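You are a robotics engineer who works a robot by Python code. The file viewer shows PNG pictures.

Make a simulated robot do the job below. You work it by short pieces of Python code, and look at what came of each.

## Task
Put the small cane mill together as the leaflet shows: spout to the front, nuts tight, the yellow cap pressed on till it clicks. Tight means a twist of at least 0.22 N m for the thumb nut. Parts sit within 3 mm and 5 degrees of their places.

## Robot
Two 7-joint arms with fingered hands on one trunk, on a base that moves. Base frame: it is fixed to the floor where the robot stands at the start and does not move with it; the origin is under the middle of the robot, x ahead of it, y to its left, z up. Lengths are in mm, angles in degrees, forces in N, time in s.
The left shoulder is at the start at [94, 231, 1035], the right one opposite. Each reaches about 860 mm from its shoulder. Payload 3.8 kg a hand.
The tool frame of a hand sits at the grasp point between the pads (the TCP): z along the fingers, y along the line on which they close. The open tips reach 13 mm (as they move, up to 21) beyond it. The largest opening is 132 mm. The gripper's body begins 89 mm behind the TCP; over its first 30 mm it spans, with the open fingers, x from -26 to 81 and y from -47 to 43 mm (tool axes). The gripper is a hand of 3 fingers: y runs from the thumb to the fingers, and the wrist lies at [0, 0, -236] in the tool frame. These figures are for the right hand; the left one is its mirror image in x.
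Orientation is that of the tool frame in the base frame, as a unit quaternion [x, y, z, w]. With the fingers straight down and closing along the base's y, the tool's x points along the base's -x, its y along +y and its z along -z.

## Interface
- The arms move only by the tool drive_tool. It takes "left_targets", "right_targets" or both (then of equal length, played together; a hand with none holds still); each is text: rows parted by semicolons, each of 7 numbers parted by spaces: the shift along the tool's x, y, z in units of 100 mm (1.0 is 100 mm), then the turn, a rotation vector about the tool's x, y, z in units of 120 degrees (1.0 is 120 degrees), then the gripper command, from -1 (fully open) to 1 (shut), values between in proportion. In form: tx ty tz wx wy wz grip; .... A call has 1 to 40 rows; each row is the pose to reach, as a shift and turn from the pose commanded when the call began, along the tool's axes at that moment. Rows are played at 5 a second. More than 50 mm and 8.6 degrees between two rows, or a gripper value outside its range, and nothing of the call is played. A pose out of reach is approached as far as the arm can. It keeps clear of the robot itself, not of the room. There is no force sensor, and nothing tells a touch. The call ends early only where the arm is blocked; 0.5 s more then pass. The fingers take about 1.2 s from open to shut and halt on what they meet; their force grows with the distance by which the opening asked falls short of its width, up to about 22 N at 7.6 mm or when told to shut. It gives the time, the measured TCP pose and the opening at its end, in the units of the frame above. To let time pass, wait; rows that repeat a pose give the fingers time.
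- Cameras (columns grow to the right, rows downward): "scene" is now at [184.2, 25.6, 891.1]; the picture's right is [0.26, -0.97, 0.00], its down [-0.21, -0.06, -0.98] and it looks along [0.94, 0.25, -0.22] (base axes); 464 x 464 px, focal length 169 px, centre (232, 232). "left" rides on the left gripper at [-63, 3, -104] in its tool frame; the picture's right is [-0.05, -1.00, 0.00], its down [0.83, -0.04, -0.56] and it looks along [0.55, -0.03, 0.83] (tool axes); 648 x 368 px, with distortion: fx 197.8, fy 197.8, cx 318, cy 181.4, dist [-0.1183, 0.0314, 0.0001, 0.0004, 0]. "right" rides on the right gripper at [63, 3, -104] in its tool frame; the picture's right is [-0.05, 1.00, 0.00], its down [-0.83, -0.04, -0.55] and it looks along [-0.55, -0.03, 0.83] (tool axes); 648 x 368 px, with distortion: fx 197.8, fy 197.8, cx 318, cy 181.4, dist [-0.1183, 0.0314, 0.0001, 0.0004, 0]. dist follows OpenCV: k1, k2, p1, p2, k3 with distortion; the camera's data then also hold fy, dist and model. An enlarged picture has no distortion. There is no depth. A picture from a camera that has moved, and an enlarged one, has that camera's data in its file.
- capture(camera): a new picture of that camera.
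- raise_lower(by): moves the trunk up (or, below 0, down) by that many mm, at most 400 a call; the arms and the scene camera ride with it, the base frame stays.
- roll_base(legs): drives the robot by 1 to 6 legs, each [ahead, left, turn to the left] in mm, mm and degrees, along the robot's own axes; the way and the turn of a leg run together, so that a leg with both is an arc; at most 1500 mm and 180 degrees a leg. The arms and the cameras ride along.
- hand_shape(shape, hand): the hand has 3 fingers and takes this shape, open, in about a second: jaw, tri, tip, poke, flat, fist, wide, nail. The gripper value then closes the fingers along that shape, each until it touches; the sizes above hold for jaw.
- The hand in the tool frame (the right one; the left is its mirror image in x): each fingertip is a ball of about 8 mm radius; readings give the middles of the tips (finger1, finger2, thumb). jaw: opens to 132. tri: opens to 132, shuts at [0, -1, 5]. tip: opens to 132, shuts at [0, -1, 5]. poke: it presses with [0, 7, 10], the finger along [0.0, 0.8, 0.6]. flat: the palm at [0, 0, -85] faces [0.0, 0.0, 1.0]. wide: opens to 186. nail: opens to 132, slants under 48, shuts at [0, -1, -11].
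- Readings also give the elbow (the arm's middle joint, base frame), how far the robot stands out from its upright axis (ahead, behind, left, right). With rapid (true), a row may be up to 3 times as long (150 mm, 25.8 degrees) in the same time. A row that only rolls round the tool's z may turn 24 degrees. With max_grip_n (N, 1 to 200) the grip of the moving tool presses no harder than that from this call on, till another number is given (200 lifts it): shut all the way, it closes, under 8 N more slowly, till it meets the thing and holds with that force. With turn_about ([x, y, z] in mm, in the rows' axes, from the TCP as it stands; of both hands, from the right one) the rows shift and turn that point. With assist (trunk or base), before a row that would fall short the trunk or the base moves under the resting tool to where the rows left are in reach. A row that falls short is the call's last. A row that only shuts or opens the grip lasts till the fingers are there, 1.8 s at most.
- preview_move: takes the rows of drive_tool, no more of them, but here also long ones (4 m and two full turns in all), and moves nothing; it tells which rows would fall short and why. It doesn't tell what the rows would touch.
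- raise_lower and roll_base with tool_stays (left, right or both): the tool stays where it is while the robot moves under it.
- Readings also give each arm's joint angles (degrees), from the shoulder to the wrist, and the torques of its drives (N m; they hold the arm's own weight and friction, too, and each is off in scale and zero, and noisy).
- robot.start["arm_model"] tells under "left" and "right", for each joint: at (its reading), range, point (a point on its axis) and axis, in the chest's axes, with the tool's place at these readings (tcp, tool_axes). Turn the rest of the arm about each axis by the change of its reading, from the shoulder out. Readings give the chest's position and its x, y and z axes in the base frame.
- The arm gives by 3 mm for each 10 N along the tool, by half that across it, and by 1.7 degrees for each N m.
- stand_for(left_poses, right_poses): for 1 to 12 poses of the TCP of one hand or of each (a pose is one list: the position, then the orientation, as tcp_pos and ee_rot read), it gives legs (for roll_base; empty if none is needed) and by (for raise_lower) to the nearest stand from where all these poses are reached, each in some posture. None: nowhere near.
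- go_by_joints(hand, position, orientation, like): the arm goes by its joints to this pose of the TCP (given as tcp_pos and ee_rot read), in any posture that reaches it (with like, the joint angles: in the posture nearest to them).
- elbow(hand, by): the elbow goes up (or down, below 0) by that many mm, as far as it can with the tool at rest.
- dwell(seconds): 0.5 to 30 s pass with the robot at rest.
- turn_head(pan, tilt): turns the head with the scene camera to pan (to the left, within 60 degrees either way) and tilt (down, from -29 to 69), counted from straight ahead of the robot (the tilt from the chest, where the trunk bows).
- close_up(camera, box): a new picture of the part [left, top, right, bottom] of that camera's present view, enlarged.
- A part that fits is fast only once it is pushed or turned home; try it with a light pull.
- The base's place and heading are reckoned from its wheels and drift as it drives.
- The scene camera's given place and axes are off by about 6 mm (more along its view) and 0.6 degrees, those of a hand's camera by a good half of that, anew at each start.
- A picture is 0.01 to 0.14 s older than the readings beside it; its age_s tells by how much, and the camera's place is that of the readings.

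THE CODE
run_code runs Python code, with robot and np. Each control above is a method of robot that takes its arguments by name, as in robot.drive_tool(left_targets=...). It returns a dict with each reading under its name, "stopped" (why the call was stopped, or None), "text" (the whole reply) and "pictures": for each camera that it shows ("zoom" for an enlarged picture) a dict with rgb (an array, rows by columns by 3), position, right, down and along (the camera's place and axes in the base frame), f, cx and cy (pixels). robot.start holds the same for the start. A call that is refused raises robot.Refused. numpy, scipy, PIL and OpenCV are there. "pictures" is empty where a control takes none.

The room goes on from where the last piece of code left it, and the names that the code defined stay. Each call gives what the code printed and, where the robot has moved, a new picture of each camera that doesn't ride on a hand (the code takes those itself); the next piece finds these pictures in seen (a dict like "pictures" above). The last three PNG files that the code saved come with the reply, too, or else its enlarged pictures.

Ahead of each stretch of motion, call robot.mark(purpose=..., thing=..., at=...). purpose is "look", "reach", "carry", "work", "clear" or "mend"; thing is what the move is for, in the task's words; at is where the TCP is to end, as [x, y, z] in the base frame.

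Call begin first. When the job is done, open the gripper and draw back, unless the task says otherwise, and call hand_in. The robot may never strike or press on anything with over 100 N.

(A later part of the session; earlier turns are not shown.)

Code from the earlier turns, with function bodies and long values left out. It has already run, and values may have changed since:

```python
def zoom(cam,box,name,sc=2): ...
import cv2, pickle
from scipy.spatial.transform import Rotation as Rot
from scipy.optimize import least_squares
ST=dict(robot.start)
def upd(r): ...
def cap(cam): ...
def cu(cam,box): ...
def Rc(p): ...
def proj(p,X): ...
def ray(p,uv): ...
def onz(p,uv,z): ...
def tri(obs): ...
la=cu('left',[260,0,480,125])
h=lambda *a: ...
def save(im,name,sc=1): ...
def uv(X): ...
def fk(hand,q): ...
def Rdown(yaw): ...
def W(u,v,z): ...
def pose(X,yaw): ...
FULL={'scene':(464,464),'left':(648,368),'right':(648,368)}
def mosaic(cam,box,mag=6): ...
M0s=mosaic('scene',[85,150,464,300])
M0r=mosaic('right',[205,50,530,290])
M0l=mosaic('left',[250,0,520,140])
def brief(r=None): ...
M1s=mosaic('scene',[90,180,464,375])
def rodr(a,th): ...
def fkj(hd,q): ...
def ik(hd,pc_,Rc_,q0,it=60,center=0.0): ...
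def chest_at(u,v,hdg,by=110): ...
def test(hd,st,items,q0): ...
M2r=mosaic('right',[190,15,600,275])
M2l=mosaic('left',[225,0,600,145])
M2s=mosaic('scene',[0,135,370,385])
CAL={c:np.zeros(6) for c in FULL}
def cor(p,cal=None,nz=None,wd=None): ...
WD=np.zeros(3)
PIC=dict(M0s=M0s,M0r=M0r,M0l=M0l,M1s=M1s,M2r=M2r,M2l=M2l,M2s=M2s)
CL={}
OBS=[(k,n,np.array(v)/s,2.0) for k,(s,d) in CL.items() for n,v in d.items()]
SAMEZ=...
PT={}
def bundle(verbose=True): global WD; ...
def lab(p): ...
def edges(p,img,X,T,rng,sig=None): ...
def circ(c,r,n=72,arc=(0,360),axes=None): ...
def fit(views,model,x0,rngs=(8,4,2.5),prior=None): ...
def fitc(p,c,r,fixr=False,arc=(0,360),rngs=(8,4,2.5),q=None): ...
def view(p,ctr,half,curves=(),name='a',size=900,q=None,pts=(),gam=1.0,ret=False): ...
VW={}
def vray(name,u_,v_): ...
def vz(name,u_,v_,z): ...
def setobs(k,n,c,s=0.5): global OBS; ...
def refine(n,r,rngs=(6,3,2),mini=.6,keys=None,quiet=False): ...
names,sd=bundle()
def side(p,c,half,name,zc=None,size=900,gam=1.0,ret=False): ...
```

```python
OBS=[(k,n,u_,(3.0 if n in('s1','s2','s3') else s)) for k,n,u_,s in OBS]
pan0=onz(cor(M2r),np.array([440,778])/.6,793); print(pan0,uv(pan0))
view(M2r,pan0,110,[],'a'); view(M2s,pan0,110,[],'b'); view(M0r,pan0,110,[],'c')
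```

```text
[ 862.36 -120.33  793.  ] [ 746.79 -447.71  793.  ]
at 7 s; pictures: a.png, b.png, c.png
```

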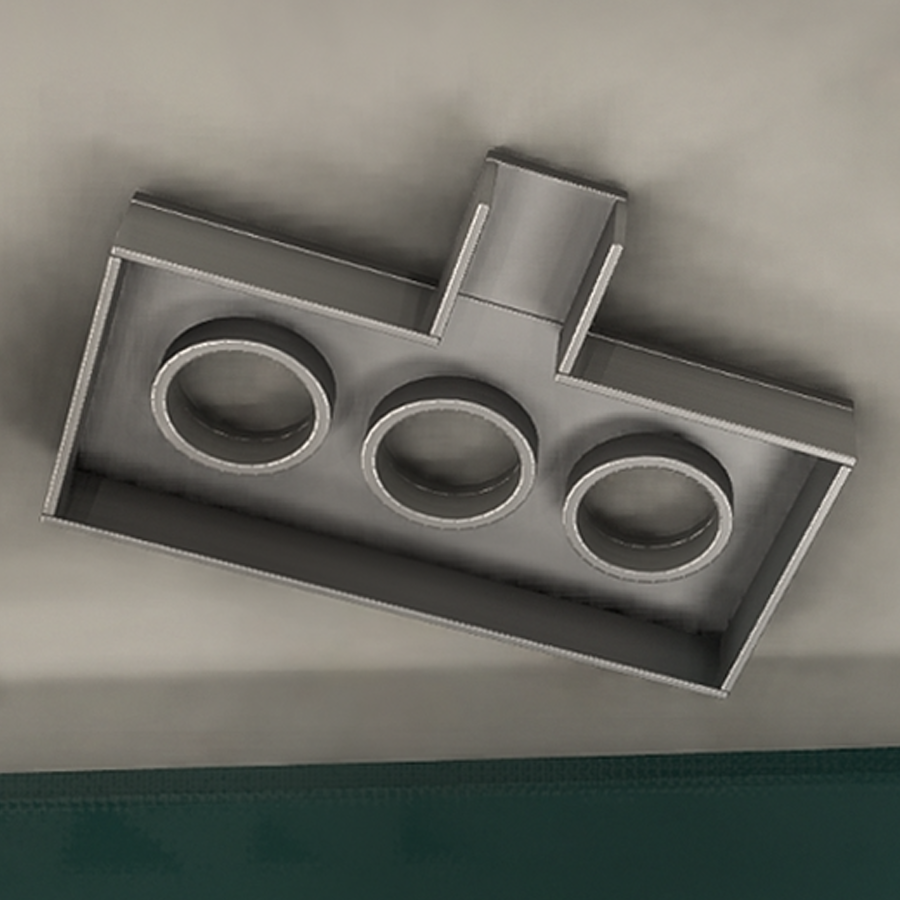

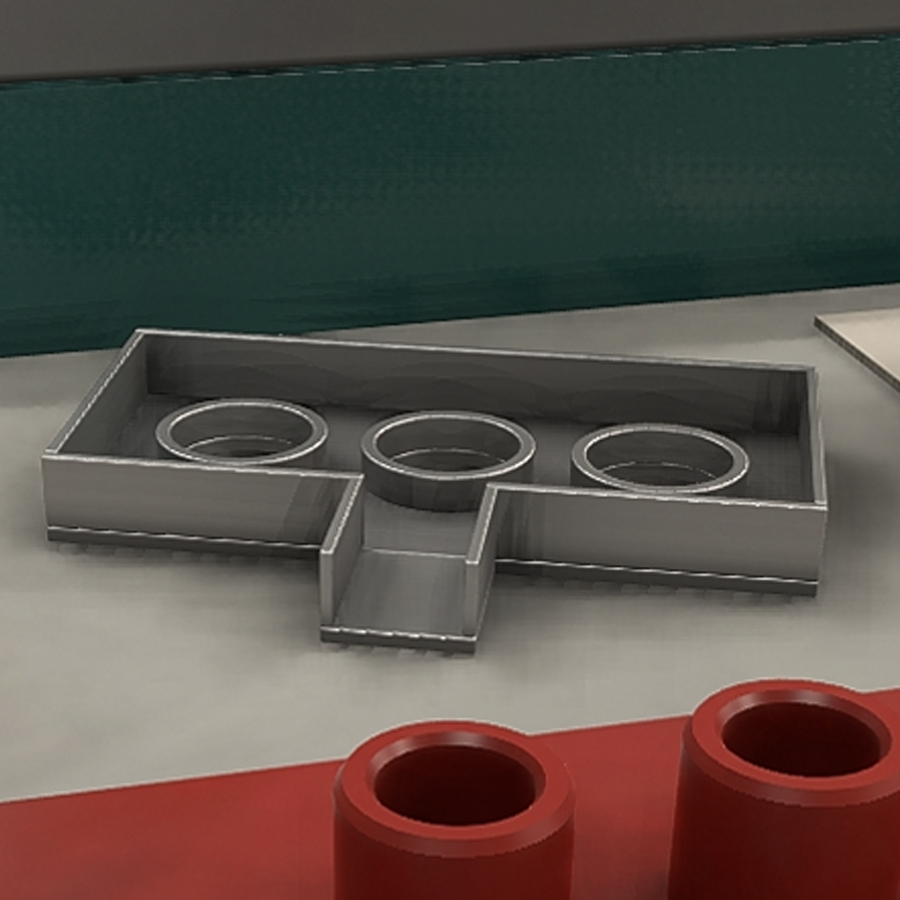

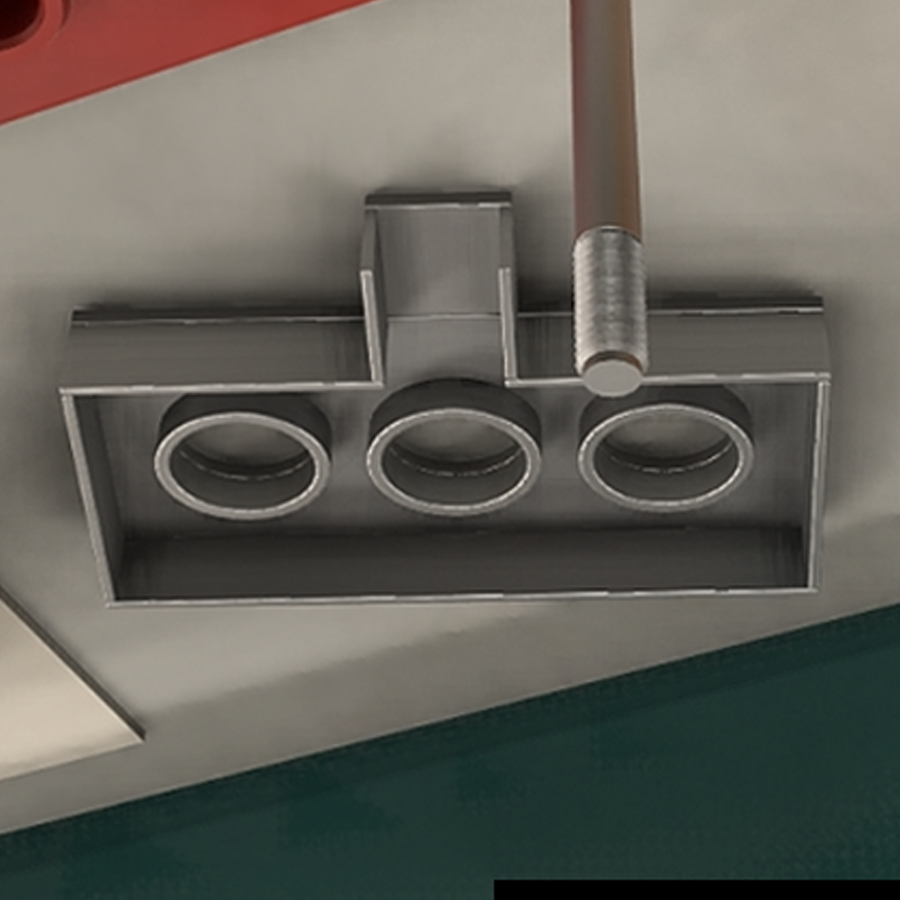

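```python
def addobs(n,**kw):
    global OBS
    OBS=[o for o in OBS if o[1]!=n]; PT.pop(n,None)
    for nm,(k,u_,v_) in kw.items(): OBS.append((k,n,vray(nm,u_,v_)[1],1.0))
addobs('pFR',a=('M2r',110,251),b=('M2s',828,506),c=('M0r',59,391))
addobs('pFL',a=('M2r',856,463),b=('M2s',42,456),c=('M0r',831,381))
addobs('pBR',a=('M2r',40,518),b=('M2s',818,367),c=('M0r',106,606))
addobs('pBL',a=('M2r',726,696),b=('M2s',136,329),c=('M0r',818,592))
addobs('pc3',a=('M2r',241,406),b=('M2s',659,457),c=('M0r',242,465))
addobs('pc2',a=('M2r',449,463),b=('M2s',448,445),c=('M0r',453,462))
addobs('pc1',a=('M2r',647,518),b=('M2s',241,431),c=('M0r',666,457))
addobs('psR',a=('M2r',481,204),b=('M2s',481,563),c=('M0r',359,270))
addobs('psL',a=('M2r',624,246),b=('M2s',319,553),c=('M0r',513,267))
addobs('pbot',a=('M2r',134,191),b=('M2s',817,597),c=('M0r',72,310))
SAMEZ+=[['pFR','pFL','pBR','pBL'],['pc1','pc2','pc3']]
names,sd=bundle()
for n in names:
    if n[0]=='p' or n[0]=='s' or n[0]=='t': print(n,PT[n],uv(PT[n]))
print(np.linalg.norm(PT['pFR']-PT['pFL']),np.linalg.norm(PT['pFR']-PT['pBR']),np.linalg.norm(PT['pc1']-PT['pc3']),np.linalg.norm(PT['psL']-PT['psR']))
d=PT['pFL']-PT['pFR']+PT['pBL']-PT['pBR']; print('pan heading',np.degrees(np.arctan2(d[1],d[0]))-90)
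d=PT['tL']-PT['tR']; print('mill heading',np.degrees(np.arctan2(d[1],d[0]))-90,np.linalg.norm(d))
for r0 in(17.5,21):
    for k in('M2r','M0r','M2s'):
        c,r_,i=fitc(PIC[k],PT['pc2'],r0,rngs=(3,2)); print(k,c,r_,i['inl'])
```

```text
scene [ -5.36  -4.65 -14.63   0.24   0.3    0.34] +- [1.42 1.92 1.4  0.07 0.13 0.07]
left [ 1.25 -2.43  3.36 -0.35 -0.1  -0.1 ] +- [1.65 1.62 2.15 0.13 0.11 0.13]
right [ 2.26  3.18 -1.68 -0.18  0.01  0.11] +- [1.47 1.66 1.7  0.08 0.09 0.12]
WD [ 3.85 -0.44  0.05]
M0l rms 0.8 worst n1 1.8 nz [ 0.22  0.08  0.03  0.03 -0.02 -0.01]
M0r rms 0.92 worst s2 2.5 nz [ 0.3  -0.36 -0.05 -0.05  0.01 -0.  ]
M0s rms 0.56 worst s1 1.3 nz [-0.26  0.2   0.09 -0.05 -0.01  0.01]
M1s rms 0.57 worst sp2 1.6 nz [-0.23  0.06  0.08 -0.04 -0.01  0.02]
M2l rms 1.17 worst n1 2.6 nz [-0.04 -0.22 -0.23 -0.03 -0.04  0.01]
M2r rms 0.89 worst n2 2.1 nz [-0.32  0.46  0.23  0.03  0.03  0.01]
M2s rms 0.68 worst n2 1.7 nz [ 0.34 -0.21 -0.15  0.07  0.02 -0.04]
pBL [913.48 -30.4  801.25] [ 828.98 -384.91  801.25]
pBR [ 909.87 -210.08  801.25] [ 755.46 -548.89  801.25]
pFL [826.7  -28.11 801.25] [ 750.   -348.9   801.25]
pFR [ 822.87 -208.23  801.25] [ 676.1  -513.2   801.25]
pbot [ 821.91 -208.38  779.28] [ 675.15 -512.96  779.28]
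pc1 [868.09 -67.33 792.61] [ 772.77 -401.16  792.61]
pc2 [ 866.9  -119.27  792.61] [ 751.39 -448.51  792.61]
pc3 [ 865.85 -171.15  792.62] [ 730.15 -495.86  792.62]
psL [ 784.05 -100.12  800.66] [ 682.6  -398.51  800.66]
psR [ 783.05 -134.14  801.17] [ 668.39 -429.44  801.17]
s1 [ 633.85 -143.04  839.03] [ 527.58 -379.33  839.03]
s2 [ 655.   -191.14  839.03] [ 528.25 -431.88  839.03]
s3 [ 673.24 -239.06  839.03] [ 526.32 -483.11  839.03]
sp1 [625.14 309.17 905.68] [696.24  40.33 905.68]
sp2 [650.48 233.4  905.68] [689.97 -39.32 905.68]
tL [607.8  -75.34 956.15] [ 530.05 -306.84  956.15]
tR [ 699.23 -306.35  956.16] [ 523.95 -555.21  956.16]
180.15504299704975 87.01478637915798 103.84163059514056 34.0440639715379
pan heading -1.1834104161651595
mill heading 21.593141550370262 248.44983597175826
M2r [ 867.57 -119.11  792.61] 17.984154981357918 0.9
M0r [ 867.56 -119.17  792.61] 17.727823681825196 0.9
M2s [ 866.88 -119.36  792.61] 17.44387583633084 0.88
M2r [ 867.49 -119.2   792.61] 21.2005174812212 0.85
M0r [ 867.67 -119.23  792.61] 21.512550624551515 0.85
M2s [ 866.85 -119.34  792.61] 21.609983785339242 0.86
at 7 s; pictures: none, as the robot has not moved
```

```python
from scipy.spatial.transform import Slerp
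CMD={hd:[np.array(ST[hd+'_tcp_pos']),Rot.from_quat(ST[hd+'_ee_rot']),132.0] for hd in('left','right')}
LOG=[]
def meas(hd,s=None): s=s or ST; return np.array(s[hd+'_tcp_pos']),Rot.from_quat(s[hd+'_ee_rot'])
def yawof(R): m=(R*Rot.from_quat([0,1,0,0]).inv()).as_matrix(); return np.degrees(np.arctan2(m[1,0],m[0,0]))
def tiltof(R): z=R.as_matrix()[:,2]; return np.degrees(z[:2])
def wp(p=None,R=None,gap=None,v=45,blend=40): return dict(p=p,R=R,gap=gap,v=v,blend=blend)
def plan(hd,wps,acc=16,wmax=8.0):
    """rows (pos,rot,gap) through the way points; R None: the turn is spread over the way; v in mm a row"""
    P=[CMD[hd][0]];Rs=[CMD[hd][1]];G=[CMD[hd][2]]
    for w in wps:
        P.append(P[-1] if w['p'] is None else np.array(w['p'],float)); R=w['R']
        Rs.append(Rdown(R) if isinstance(R,(int,float,np.floating)) else R); G.append(w['gap'])
    P=np.array(P);L=np.maximum(np.linalg.norm(np.diff(P,axis=0),axis=1),1e-3);S=np.r_[0,np.cumsum(L)]
    if Rs[-1] is None: Rs[-1]=[r for r in Rs if r is not None][-1]; 
    if G[-1] is None: G[-1]=[g for g in G if g is not None][-1]
    s=np.unique(np.concatenate([np.linspace(S[i],S[i+1],120) for i in range(len(L))]))
    X=np.stack([np.interp(s,S,P[:,k]) for k in range(3)],1)
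    for i in range(1,len(P)-1):
        b=min(wps[i-1]['blend'],L[i-1]*.5,L[i]*.5)
        if b>.5:
            m=np.abs(s-S[i])<b;t=((s[m]-S[i]+b)/(2*b))[:,None]
            A=P[i]-(P[i]-P[i-1])/L[i-1]*b;B=P[i]+(P[i+1]-P[i])/L[i]*b;X[m]=(1-t)**2*A+2*t*(1-t)*P[i]+t*t*B
    ir=[i for i,r in enumerate(Rs) if r is not None]; sl=Slerp(S[ir],Rot.concatenate([Rs[i] for i in ir]))
    ig=[i for i,g in enumerate(G) if g is not None]; g=np.interp(s,S[ig],[G[i] for i in ig])
    RR=sl(np.clip(s,0,S[-1])); dth=np.degrees((RR[1:]*RR[:-1].inv()).magnitude()); dp=np.linalg.norm(np.diff(X,axis=0),axis=1)
    vm=np.array([w['v'] for w in wps])[np.clip(np.searchsorted(S,(s[1:]+s[:-1])/2)-1,0,len(L)-1)]
    dl=np.maximum(np.maximum(dp,dth*45/wmax),np.maximum(np.abs(np.diff(g))*45/22,1e-6))
    lim=np.minimum(45,vm*dl/np.maximum(dp,1e-9)); v=np.r_[acc*.3,np.minimum(lim[1:],lim[:-1]),acc*.3]; v[0]=min(v[0],lim[0]); v[-1]=min(v[-1],lim[-1])
    for i in range(1,len(v)): v[i]=min(v[i],np.sqrt(v[i-1]**2+2*acc*dl[i-1]))
    for i in range(len(v)-2,-1,-1): v[i]=min(v[i],np.sqrt(v[i+1]**2+2*acc*dl[i]))
    T=np.r_[0,np.cumsum(dl/((v[1:]+v[:-1])/2))]; n=max(1,int(np.ceil(T[-1]-1e-6))); t=np.arange(1,n+1)/n*T[-1]
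    si=np.clip(np.interp(t,T,s),0,S[-1])
    return [(np.array([np.interp(x,s,X[:,k]) for k in range(3)]),sl(x),float(np.interp(x,s,g))) for x in si]
def text(hd,rows):
    p0,R0,_=CMD[hd]; out=[]
    for p,R,g in rows:
        out.append(' '.join(f'{x:.6f}' for x in np.r_[R0.inv().apply(p-p0)/100,(R0.inv()*R).as_rotvec(degrees=True)/120,np.clip(1-g/66,-1,1)]))
    return '; '.join(out)
def status(hd):
    p,R=meas(hd); c=CMD[hd]
    print(f"{hd} t={ST['time']} meas {p} yaw {yawof(R):.2f} tilt {tiltof(R)} | meas-cmd {p-c[0]} rot {(R*c[1].inv()).as_rotvec(degrees=True)} gap {ST[hd+'_finger_gap']} tips {ST[hd+'_fingertips']}\n   q {ST[hd+'_joint angles']} tq {ST[hd+'_joint torques']}")
def play(left=None,right=None,quiet=False,**kw):
    rows={k:list(v) for k,v in(('left',left),('right',right)) if v}
    n=max(len(v) for v in rows.values())
    for v in rows.values(): v+=[v[-1]]*(n-len(v))
    for a in range(0,n,40):
        r=upd(robot.drive_tool(**{hd+'_targets':text(hd,v[a:a+40]) for hd,v in rows.items()},**kw))
        for hd,v in rows.items():
            CMD[hd]=list(v[a:a+40][-1]); LOG.append((hd,list(CMD[hd]),dict(ST)))
        if r['stopped']:
            print('STOPPED',r['stopped']); print(r['text']); 
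            for hd in rows: status(hd)
            raise RuntimeError('stopped')
    if not quiet:
        for hd in rows: status(hd)
    return r
def prev(hd,rows):
    r=robot.preview_move(**{hd+'_targets':text(hd,rows[:40])}); print(len(rows),'rows:',r['text'])
def hold(hd,n=1,gap=None): c=CMD[hd]; return [(c[0],c[1],c[2] if gap is None else gap)]*n
def mark(purpose,thing,at): robot.mark(purpose=purpose,thing=thing,at=[round(float(x),1) for x in at])
def Z(z): return np.array([0,0,float(z)])
def atz(p,z): return np.array([p[0],p[1],z],float)
def dirv(a): return np.array([np.cos(np.radians(a)),np.sin(np.radians(a)),0])
for nm,a,b in(('leafTL',('M1s',1240,37,.8),('M0s',1280,27,.8)),):
    X,e=tri([(cor(PIC[k]),np.array([u_,v_])/s) for k,u_,v_,s in(a,b)]); print(nm,X,uv(X),e)
for u_ in((277,866),(208,665)): X=onz(cor(M2r),np.array(u_)/.6,781); print(X,uv(X))
panc=(PT['pc1']+PT['pc2']+PT['pc3'])/3; panh=-1.2
pg=panc-dirv(panh+90)*32+dirv(panh)*((PT['pFL']+PT['pFR']+PT['pBL']+PT['pBR'])/4-panc)@dirv(panh)*0
print(panc,(PT['pFL']+PT['pFR']+PT['pBL']+PT['pBR'])/4,pg)
rows=plan('right',[wp(atz(pg,1030),panh-90+15),wp(atz(pg,885),panh-90,112)])
prev('right',rows)
```

```text
leafTL [ 968.43 -231.08 1044.9 ] [ 801.15 -591.11 1044.9 ] [0.1, 0.1]
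[1007.13 -217.26  781.  ] [ 842.18 -593.5   781.  ]
[ 828.82 -287.    781.  ] [ 650.79 -588.03  781.  ]
[ 866.95 -119.25  792.61] [ 868.23 -119.21  801.25] [ 866.28 -151.24  792.61]
18 rows: every row is in reach
right fingertips at the last pose, as now bent (base frame): [[939.0, -140.0, 880.0], [939.0, -164.0, 880.0], [790.0, -149.0, 881.0]]
at 7 s; pictures: scene
```

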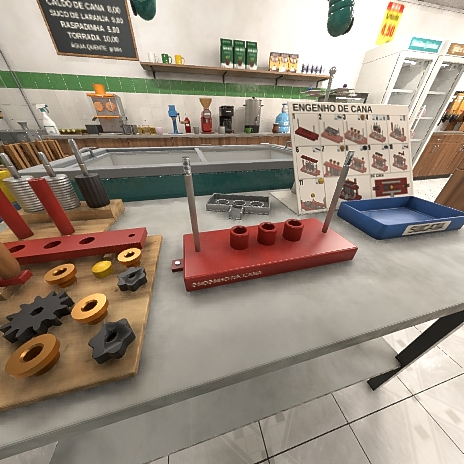

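```python
mark('reach','juice pan with the spout',atz(pg,800))
r=play(right=rows)
p=cap('right'); save(p['rgb'],'a',2)
```

```text
right t=10.7 meas [ 865.9 -151.   885.1] yaw -90.97 tilt [-0.25 -0.24] | meas-cmd [-0.38  0.24  0.1 ] rot [-0.24  0.25  0.23] gap 112.4 tips [[12.0, 64.6, 6.0], [-12.4, 64.4, 6.1], [0.6, -65.0, 4.0]]
   q [104.4, 47.6, -77.2, 62.5, 93.8, -87.0, 60.9] tq [19.07, 5.06, 4.02, -0.05, -0.03, 0.09, -0.16]
at 11 s; pictures: scene, a.png
```

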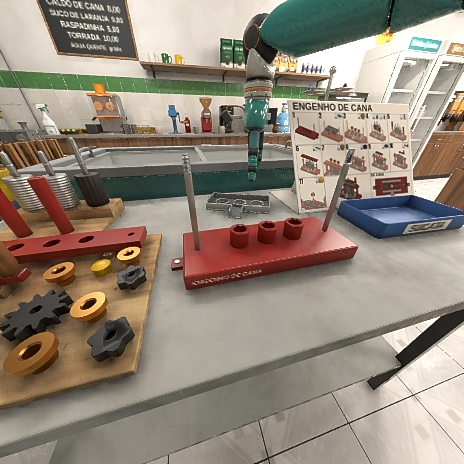

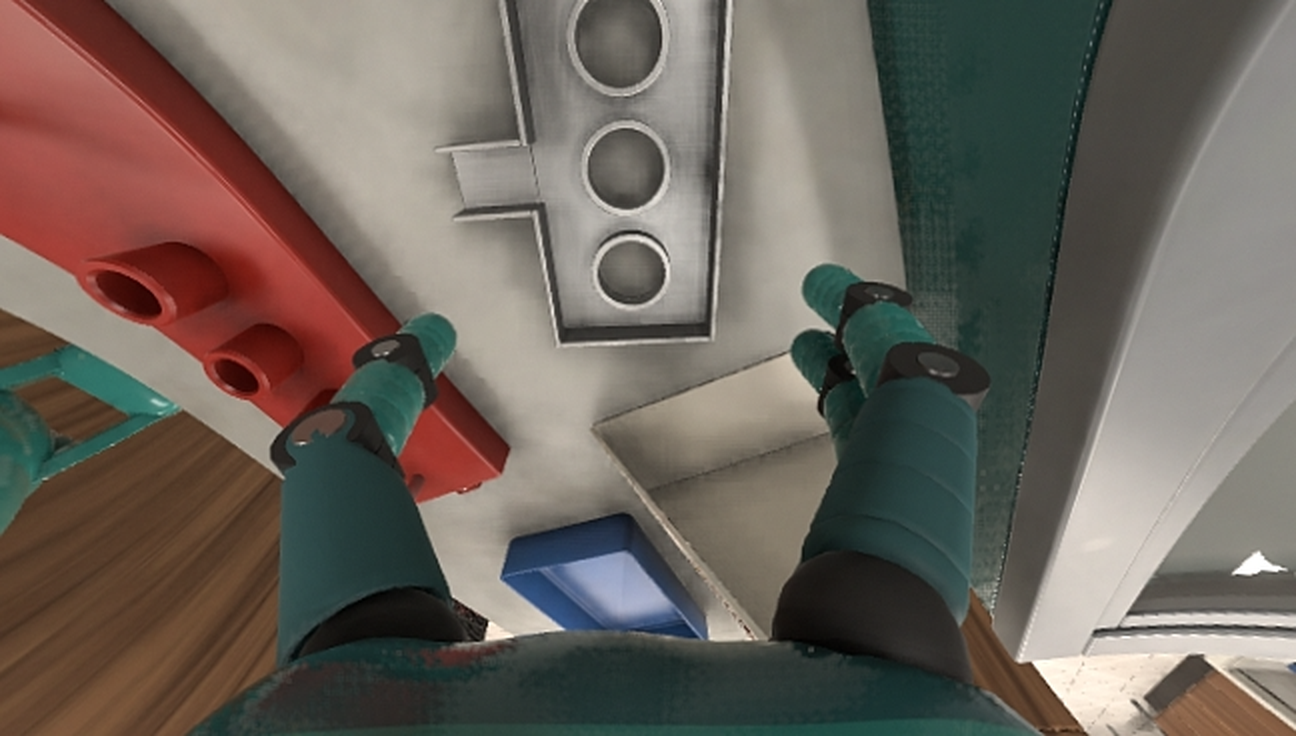

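```python
def around(cam,pts,pad=8,mag=6):
    """mosaic that covers these base-frame points"""
    p=cap(cam); w=proj(cor(p),np.array(pts,float).reshape(-1,3)); 
    return mosaic(cam,[w[:,0].min()-pad,w[:,1].min()-pad,w[:,0].max()+pad,w[:,1].max()+pad],mag)
def tips(hd,s=None):
    s=s or ST; p,R=meas(hd,s); return p+R.apply(np.array(s[hd+'_fingertips']))
M3r=mosaic('right',[30,0,380,205],3); PIC['M3r']=M3r
M3s=mosaic('scene',[215,60,295,225])
def ballo(q,c,r):
    d=c-q['position'];d/=np.linalg.norm(d);e1=np.cross(d,[0,0,1.]);e1/=np.linalg.norm(e1);return circ(c,r,36,axes=(e1,np.cross(d,e1)))
view(M3r,PT['pc2'],100,[circ(PT[n],17.8) for n in('pc1','pc2','pc3')]+[np.array([PT[n] for n in('pFR','pBR','psL','psR')])],'a')
view(M3s,meas('right')[0]+Z(40),100,[ballo(cor(M3s),t,8) for t in tips('right')],'b')
for n in('pc1','pc2','pc3'):
    for r0 in(17.8,21.4):
        c,r_,i=fitc(M3r,PT[n],r0,rngs=(5,3,2)); print(n,c-PT[n],r_,i['inl'])
view(M3r,(PT['s1']+PT['s2'])/2,70,[circ(PT[n],12.45) for n in('s1','s2')],'c')
```

```text
pc1 [-0.29  0.07  0.  ] 17.835783709964357 0.26
pc1 [-0.15  0.4   0.  ] 21.32939800826343 0.18
pc2 [-0.37 -0.02  0.  ] 17.86323924486574 0.29
pc2 [-0.69  1.3   0.  ] 20.11763668648345 0.4
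pc3 [-0.08  0.14  0.  ] 18.094496124707618 0.31
pc3 [-0.8   1.43  0.  ] 19.657432092185385 0.42
at 11 s; pictures: a.png, b.png, c.png
```

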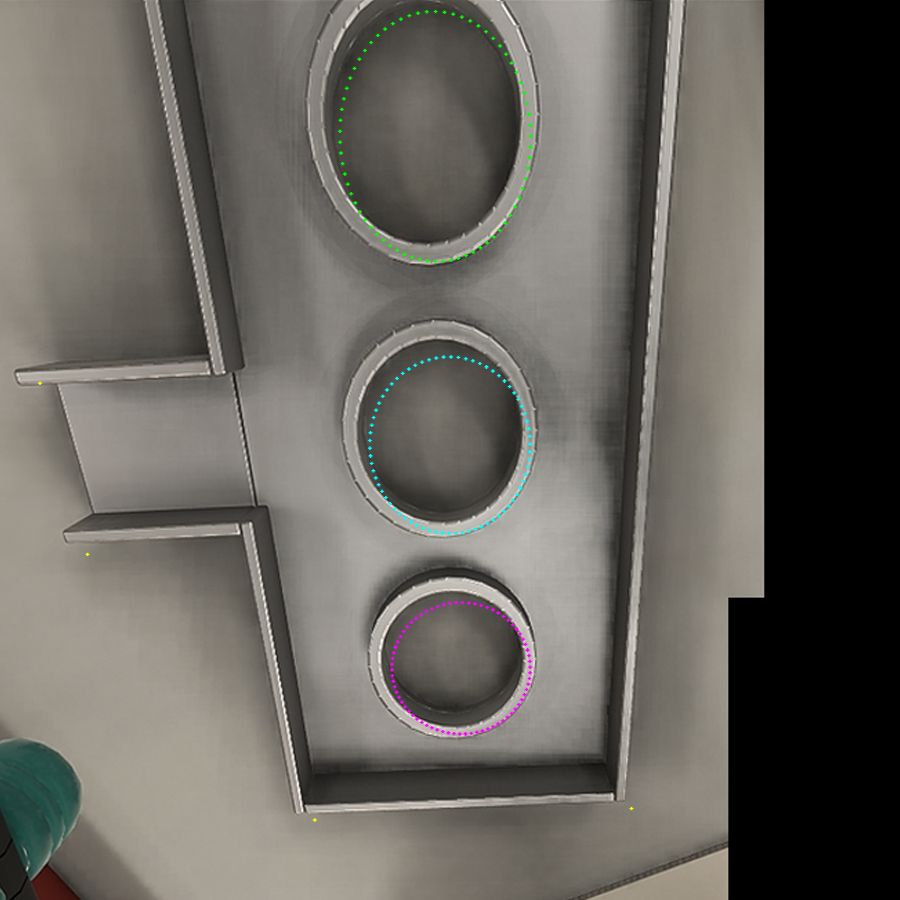

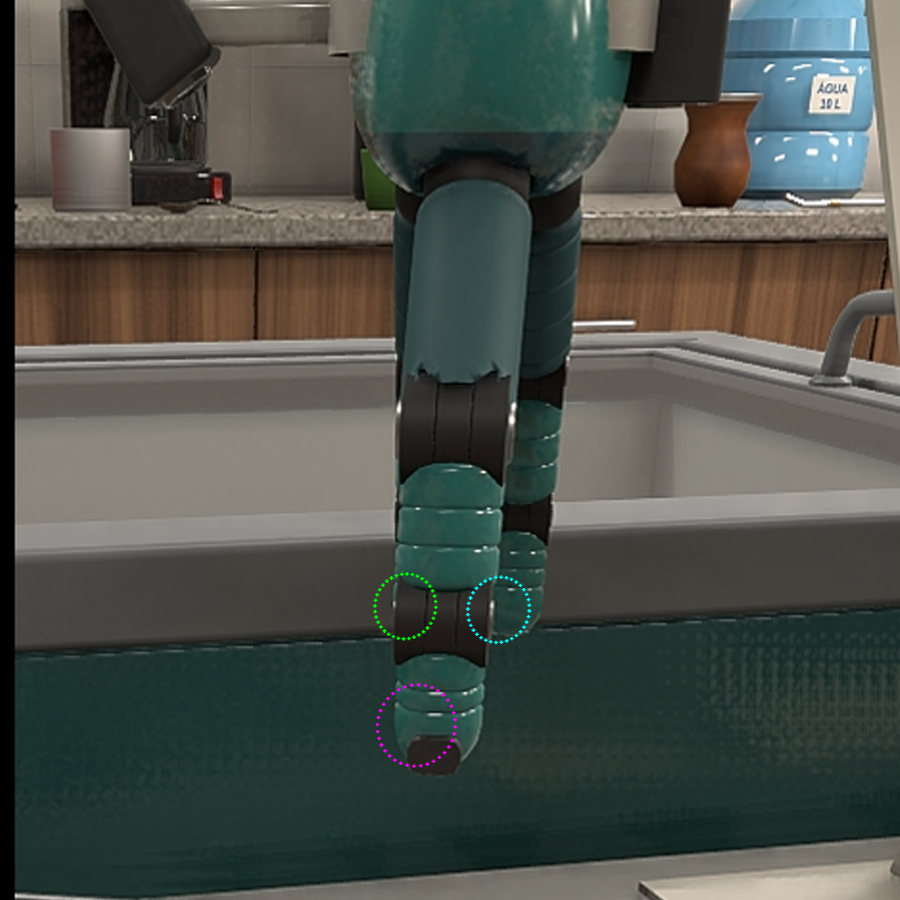

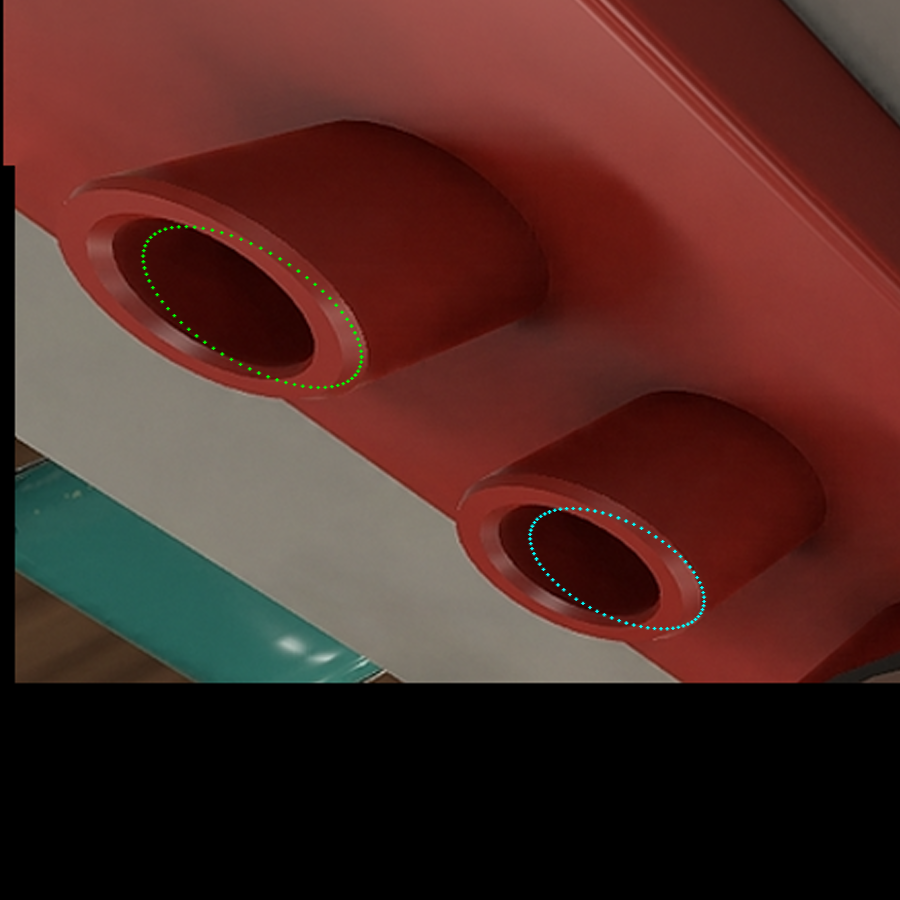

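```python
def add1(k,nm,s=1.0,**pts):
    global OBS
    for n,(u_,v_) in pts.items():
        OBS=[o for o in OBS if not(o[0]==k and o[1]==n)]+[(k,n,vray(nm,u_,v_)[1],s)]
add1('M3r','a',1.0,pFR=(300,813),pBR=(624,800),pc2=(441,431),pc3=(452,659),psL=(14,368),psR=(65,542))
add1('M3r','c',1.5,s1=(199,293),s2=(570,563))
names,sd=bundle()
def multi(c,spec,n=60):
    a=[circ(np.asarray(c)+Z(s[1]),s[0],n,arc=(s[2] if len(s)>2 else (0,360))) for s in spec]
    return np.vstack([x[0] for x in a]),np.vstack([x[1] for x in a])
def fitm(p,c,spec,rngs=(3,2),q=None):
    q=cor(p) if q is None else q
    x,i=fit([(q,lab(p))],lambda x,i:multi([x[0],x[1],c[2]],spec),c[:2],rngs); return np.array([x[0],x[1],c[2]]),i
COL=[(17.7,0),(21.4,0)]
for n in('pc1','pc2','pc3'):
    for k in('M3r','M2r','M0r','M2s'):
        c,i=fitm(PIC[k],PT[n],COL); print(n,k,c-PT[n],i['inl'])
        if i['inl']>.55: setobs(k,n,c)
names,sd=bundle()
for n in names:
    if n[0] in 'pst': print(n,PT[n],sd[names.index(n)])
view(M3r,PT['pc2'],100,[multi(PT[n],COL) for n in('pc1','pc2','pc3')]+[np.array([PT[n] for n in('pFR','pBR','psL','psR')])],'a')
view(M3s,meas('right')[0]+Z(0),50,[ballo(cor(M3s),t,8) for t in tips('right')],'b')
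BOSS=[(12.45,0),(15.2,0),(16.8,-1.6),(11.3,-1.3)]
view(M3r,(PT['s1']+PT['s2'])/2,70,[multi(PT[n],BOSS) for n in('s1','s2')],'c')
```

```text
scene [ -6.51  -5.41 -13.34   0.25   0.38   0.36] +- [1.04 1.87 1.09 0.07 0.12 0.07]
left [ 0.84 -2.73  4.14 -0.37 -0.12 -0.01] +- [1.32 1.48 1.67 0.13 0.11 0.12]
right [ 4.    3.41 -0.39 -0.17 -0.06  0.16] +- [0.79 1.19 1.56 0.08 0.09 0.11]
WD [ 4.35 -1.42  0.07]
M0l rms 0.81 worst n1 1.8 nz [ 0.15  0.21  0.03  0.04 -0.01 -0.02]
M0r rms 0.94 worst s2 2.4 nz [ 0.11 -0.24  0.11 -0.05  0.02  0.01]
M0s rms 0.53 worst s1 1.1 nz [-0.1   0.08  0.24 -0.04 -0.02 -0.  ]
M1s rms 0.56 worst sp2 1.6 nz [-0.13 -0.05 -0.19 -0.04 -0.01  0.01]
M2l rms 1.22 worst n1 2.6 nz [ 0.06 -0.28 -0.27 -0.03 -0.05  0.02]
M2r rms 0.94 worst n2 2.1 nz [-0.28  0.41  0.44  0.02  0.01  0.03]
M2s rms 0.67 worst n2 1.7 nz [ 0.18  0.08  0.04  0.07  0.02 -0.01]
M3r rms 0.62 worst s2 0.9 nz [ 0.01 -0.19 -0.4   0.01 -0.02 -0.01]
pc1 M3r [ 0.27 -0.24  0.  ] 0.38
pc1 M2r [0.05 0.22 0.  ] 0.62
pc1 M0r [0.69 0.02 0.  ] 0.84
pc1 M2s [0.72 0.04 0.  ] 0.78
pc2 M3r [ 0.08 -0.37  0.  ] 0.42
pc2 M2r [ 0.25 -0.05  0.  ] 0.82
pc2 M0r [ 0.57 -0.25  0.  ] 0.87
pc2 M2s [ 0.5  -0.18  0.  ] 0.82
pc3 M3r [-0.18 -0.43  0.  ] 0.38
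pc3 M2r [ 0.57 -0.02  0.  ] 0.88
pc3 M0r [ 0.84 -0.33  0.  ] 0.87
pc3 M2s [ 0.76 -0.11  0.  ] 0.84
scene [ -6.62  -5.43 -13.36   0.25   0.38   0.36] +- [1.04 1.87 1.09 0.07 0.12 0.07]
left [ 0.76 -2.73  4.11 -0.37 -0.12 -0.02] +- [1.32 1.48 1.66 0.13 0.11 0.11]
right [ 4.07  3.43 -0.44 -0.17 -0.05  0.15] +- [0.79 1.18 1.55 0.08 0.09 0.11]
WD [ 4.39 -1.46  0.07]
M0l rms 0.81 worst n1 1.8 nz [ 0.13  0.21  0.03  0.03 -0.01 -0.02]
M0r rms 0.94 worst s2 2.4 nz [ 0.14 -0.24  0.11 -0.05  0.02  0.01]
M0s rms 0.53 worst s1 1.1 nz [-0.11  0.08  0.24 -0.04 -0.01 -0.01]
M1s rms 0.56 worst sp2 1.6 nz [-0.14 -0.06 -0.18 -0.04 -0.    0.01]
M2l rms 1.22 worst n1 2.6 nz [ 0.07 -0.27 -0.27 -0.03 -0.06  0.03]
M2r rms 0.93 worst n2 2.1 nz [-0.3   0.4   0.41  0.02  0.    0.03]
M2s rms 0.64 worst n2 1.7 nz [ 0.19  0.08  0.02  0.07  0.02 -0.01]
M3r rms 0.73 worst pc2 1.1 nz [ 0.02 -0.19 -0.37  0.01 -0.02 -0.02]
pBL [912.2  -28.18 802.1 ] [1.18 0.97 2.09]
pBR [ 909.17 -207.15  802.09] [0.95 0.74 2.09]
pFL [825.76 -26.06 802.1 ] [0.97 0.91 2.09]
pFR [ 822.02 -205.49  802.1 ] [0.73 0.65 2.09]
pbot [ 821.22 -205.6   780.23] [1.22 0.68 2.27]
pc1 [867.76 -64.87 793.15] [0.91 0.83 2.1 ]
pc2 [ 867.08 -116.61  793.14] [0.84 0.74 2.1 ]
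pc3 [ 865.96 -168.47  793.15] [0.81 0.68 2.1 ]
psL [782.94 -98.13 801.88] [0.72 0.74 2.08]
psR [ 782.05 -131.83  802.34] [0.7  0.68 2.08]
s1 [ 633.86 -140.78  840.19] [0.88 0.73 2.02]
s2 [ 654.31 -188.57  840.2 ] [0.75 0.68 2.02]
s3 [ 672.83 -236.26  840.19] [0.89 0.74 2.02]
sp1 [624.3  309.22 906.33] [1.42 1.89 2.  ]
sp2 [649.65 233.84 906.33] [1.35 1.83 2.  ]
tL [607.63 -73.61 956.5 ] [0.76 0.79 1.89]
tR [ 698.48 -302.97  956.51] [2.68 1.55 1.89]
at 11 s; pictures: a.png, b.png, c.png
```

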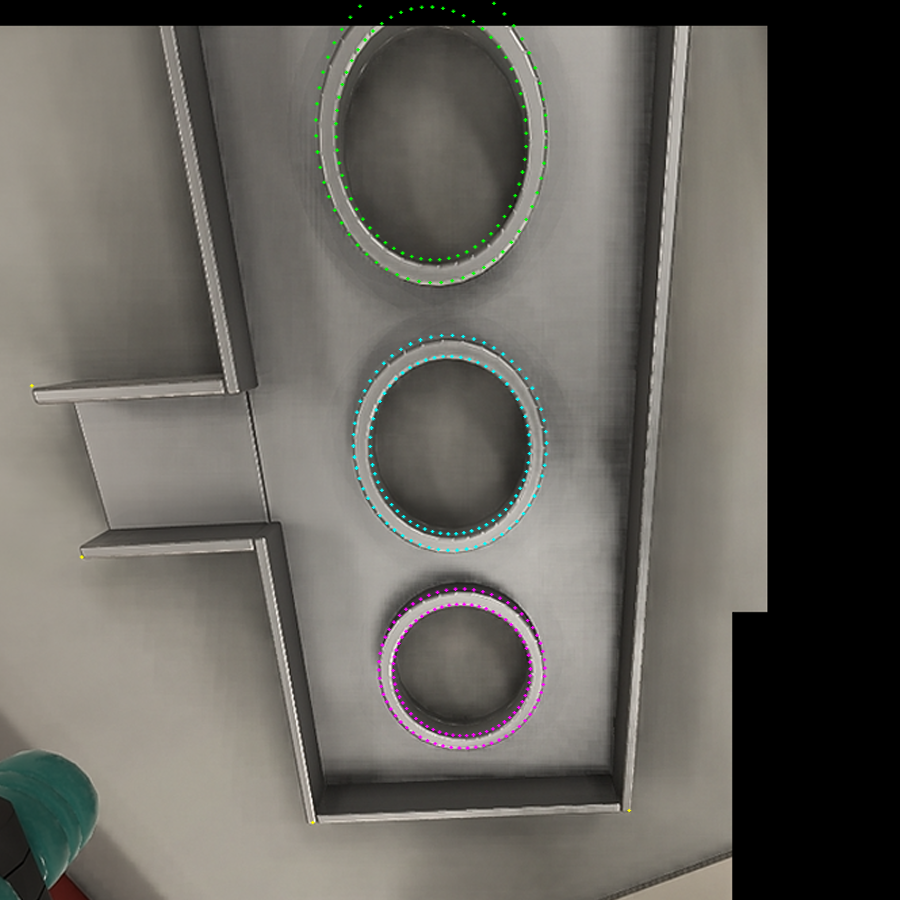

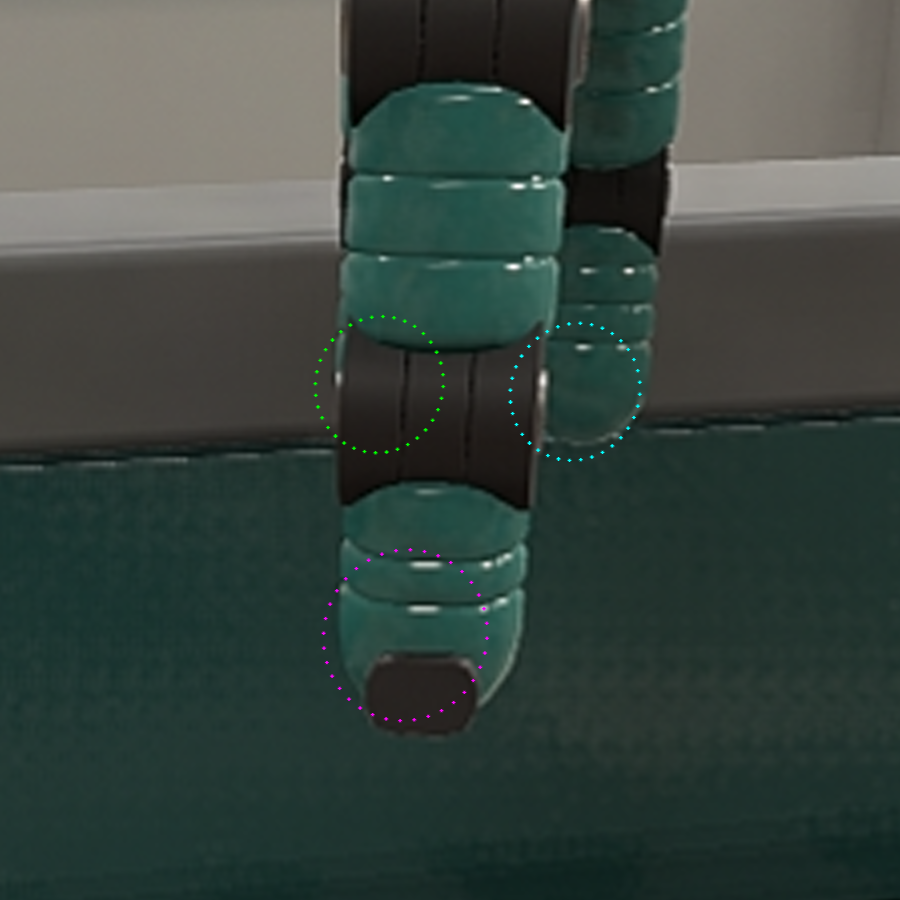

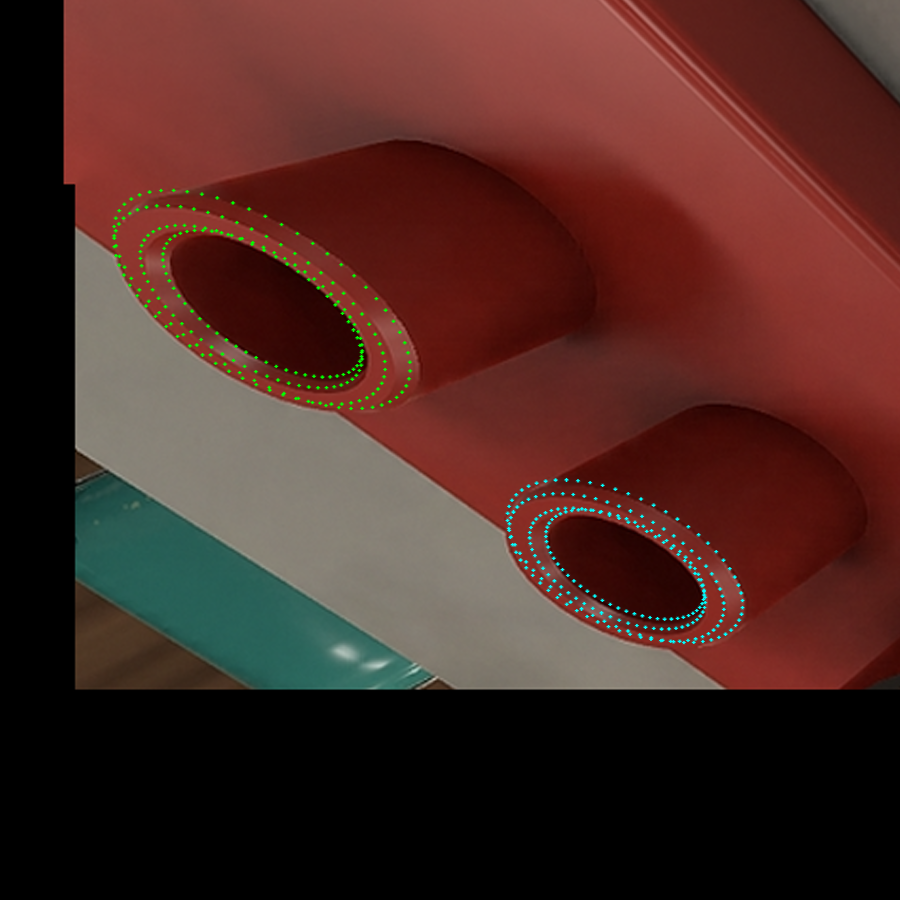

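```python
pw=np.mean([PT[n] for n in('pFR','pFL','pBR','pBL')],0); panh=-1.1
pg=pw-dirv(panh+90)*31
mark('reach','juice pan with the spout',atz(pg,798))
rows=plan('right',[wp(atz(pg,825),panh-90,108,blend=20),wp(atz(pg,798.5),panh-90,104,v=15)])
play(right=rows)
r=play(right=hold('right',1,0))
G0=around('right',[PT['pc2']+[0,25,0],PT['pFR'],PT['pBR'],PT['psL']],10,3); save(G0['rgb'],'a')
```

```text
right t=12.3 meas [ 866.6 -147.6  798.9] yaw -90.97 tilt [-0.25 -0.24] | meas-cmd [-0.09  0.11  0.4 ] rot [-0.24  0.25  0.13] gap 101.3 tips [[11.0, 59.1, 6.0], [-11.9, 58.7, 6.5], [0.2, -59.4, 4.4]]
   q [97.0, 42.4, -79.0, 57.3, 90.4, -79.0, 59.0] tq [20.61, 5.65, 4.24, 0.22, 0.01, 0.01, -0.1]
right t=14.0 meas [ 866.7 -147.   798.7] yaw -90.97 tilt [-0.25 -0.24] | meas-cmd [0.01 0.71 0.2 ] rot [-0.24  0.25  0.13] gap 83.4 tips [[11.5, 49.9, 5.1], [-12.1, 50.3, 5.2], [0.0, -50.2, 3.6]]
   q [97.1, 42.4, -78.9, 57.2, 90.5, -79.1, 59.0] tq [20.4, 4.86, 3.21, 0.2, 0.25, -0.16, -0.18]
at 14 s; pictures: scene, a.png
```

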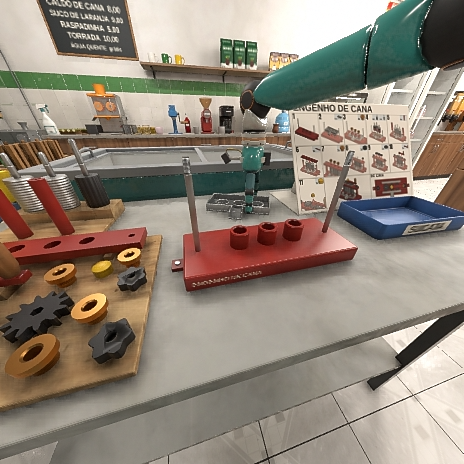

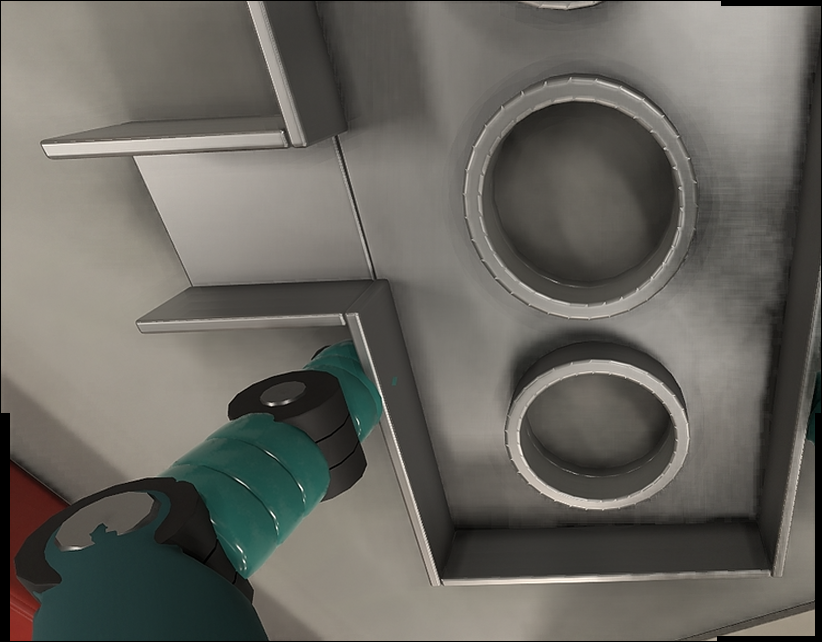

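```python
MC=(PT['s1']+PT['s2']+PT['s3'])/3; MH=21.6
g0=CMD['right'][0].copy()
tg=MC-dirv(MH+90)*31
mark('carry','juice pan with the spout',atz(tg,829))
rows=plan('right',[wp(atz(g0,885),None,0,v=25,blend=50),wp(atz(tg+dirv(MH)*90,885),MH-90,0,v=35,blend=40),wp(atz(tg,874),MH-90,0,v=30)])
play(right=rows)
M4r=mosaic('right',[150,0,470,270],4); M4s=around('scene',[MC+dirv(MH+90)*100+Z(50),MC-dirv(MH+90)*100+Z(50),MC+dirv(MH+90)*100-Z(30)-dirv(MH)*70,MC-dirv(MH+90)*100-Z(30)-dirv(MH)*70],8)
save(M4r['rgb'],'a',.8); save(M4s['rgb'],'b')
```

```text
right t=16.6 meas [ 664.  -217.4  875.9] yaw -68.56 tilt [0. 0.] | meas-cmd [-1.08 -0.04  1.9 ] rot [ 0.    0.   -0.16] gap 81.8 tips [[11.5, 49.9, 5.1], [-12.1, 50.3, 5.2], [0.0, -50.2, 3.6]]
   q [97.8, 68.8, -75.4, 121.9, 90.3, -82.6, 76.2] tq [15.09, 4.51, 4.66, 0.47, 0.17, 0.0, -0.32]
at 17 s; pictures: scene, a.png, b.png
```

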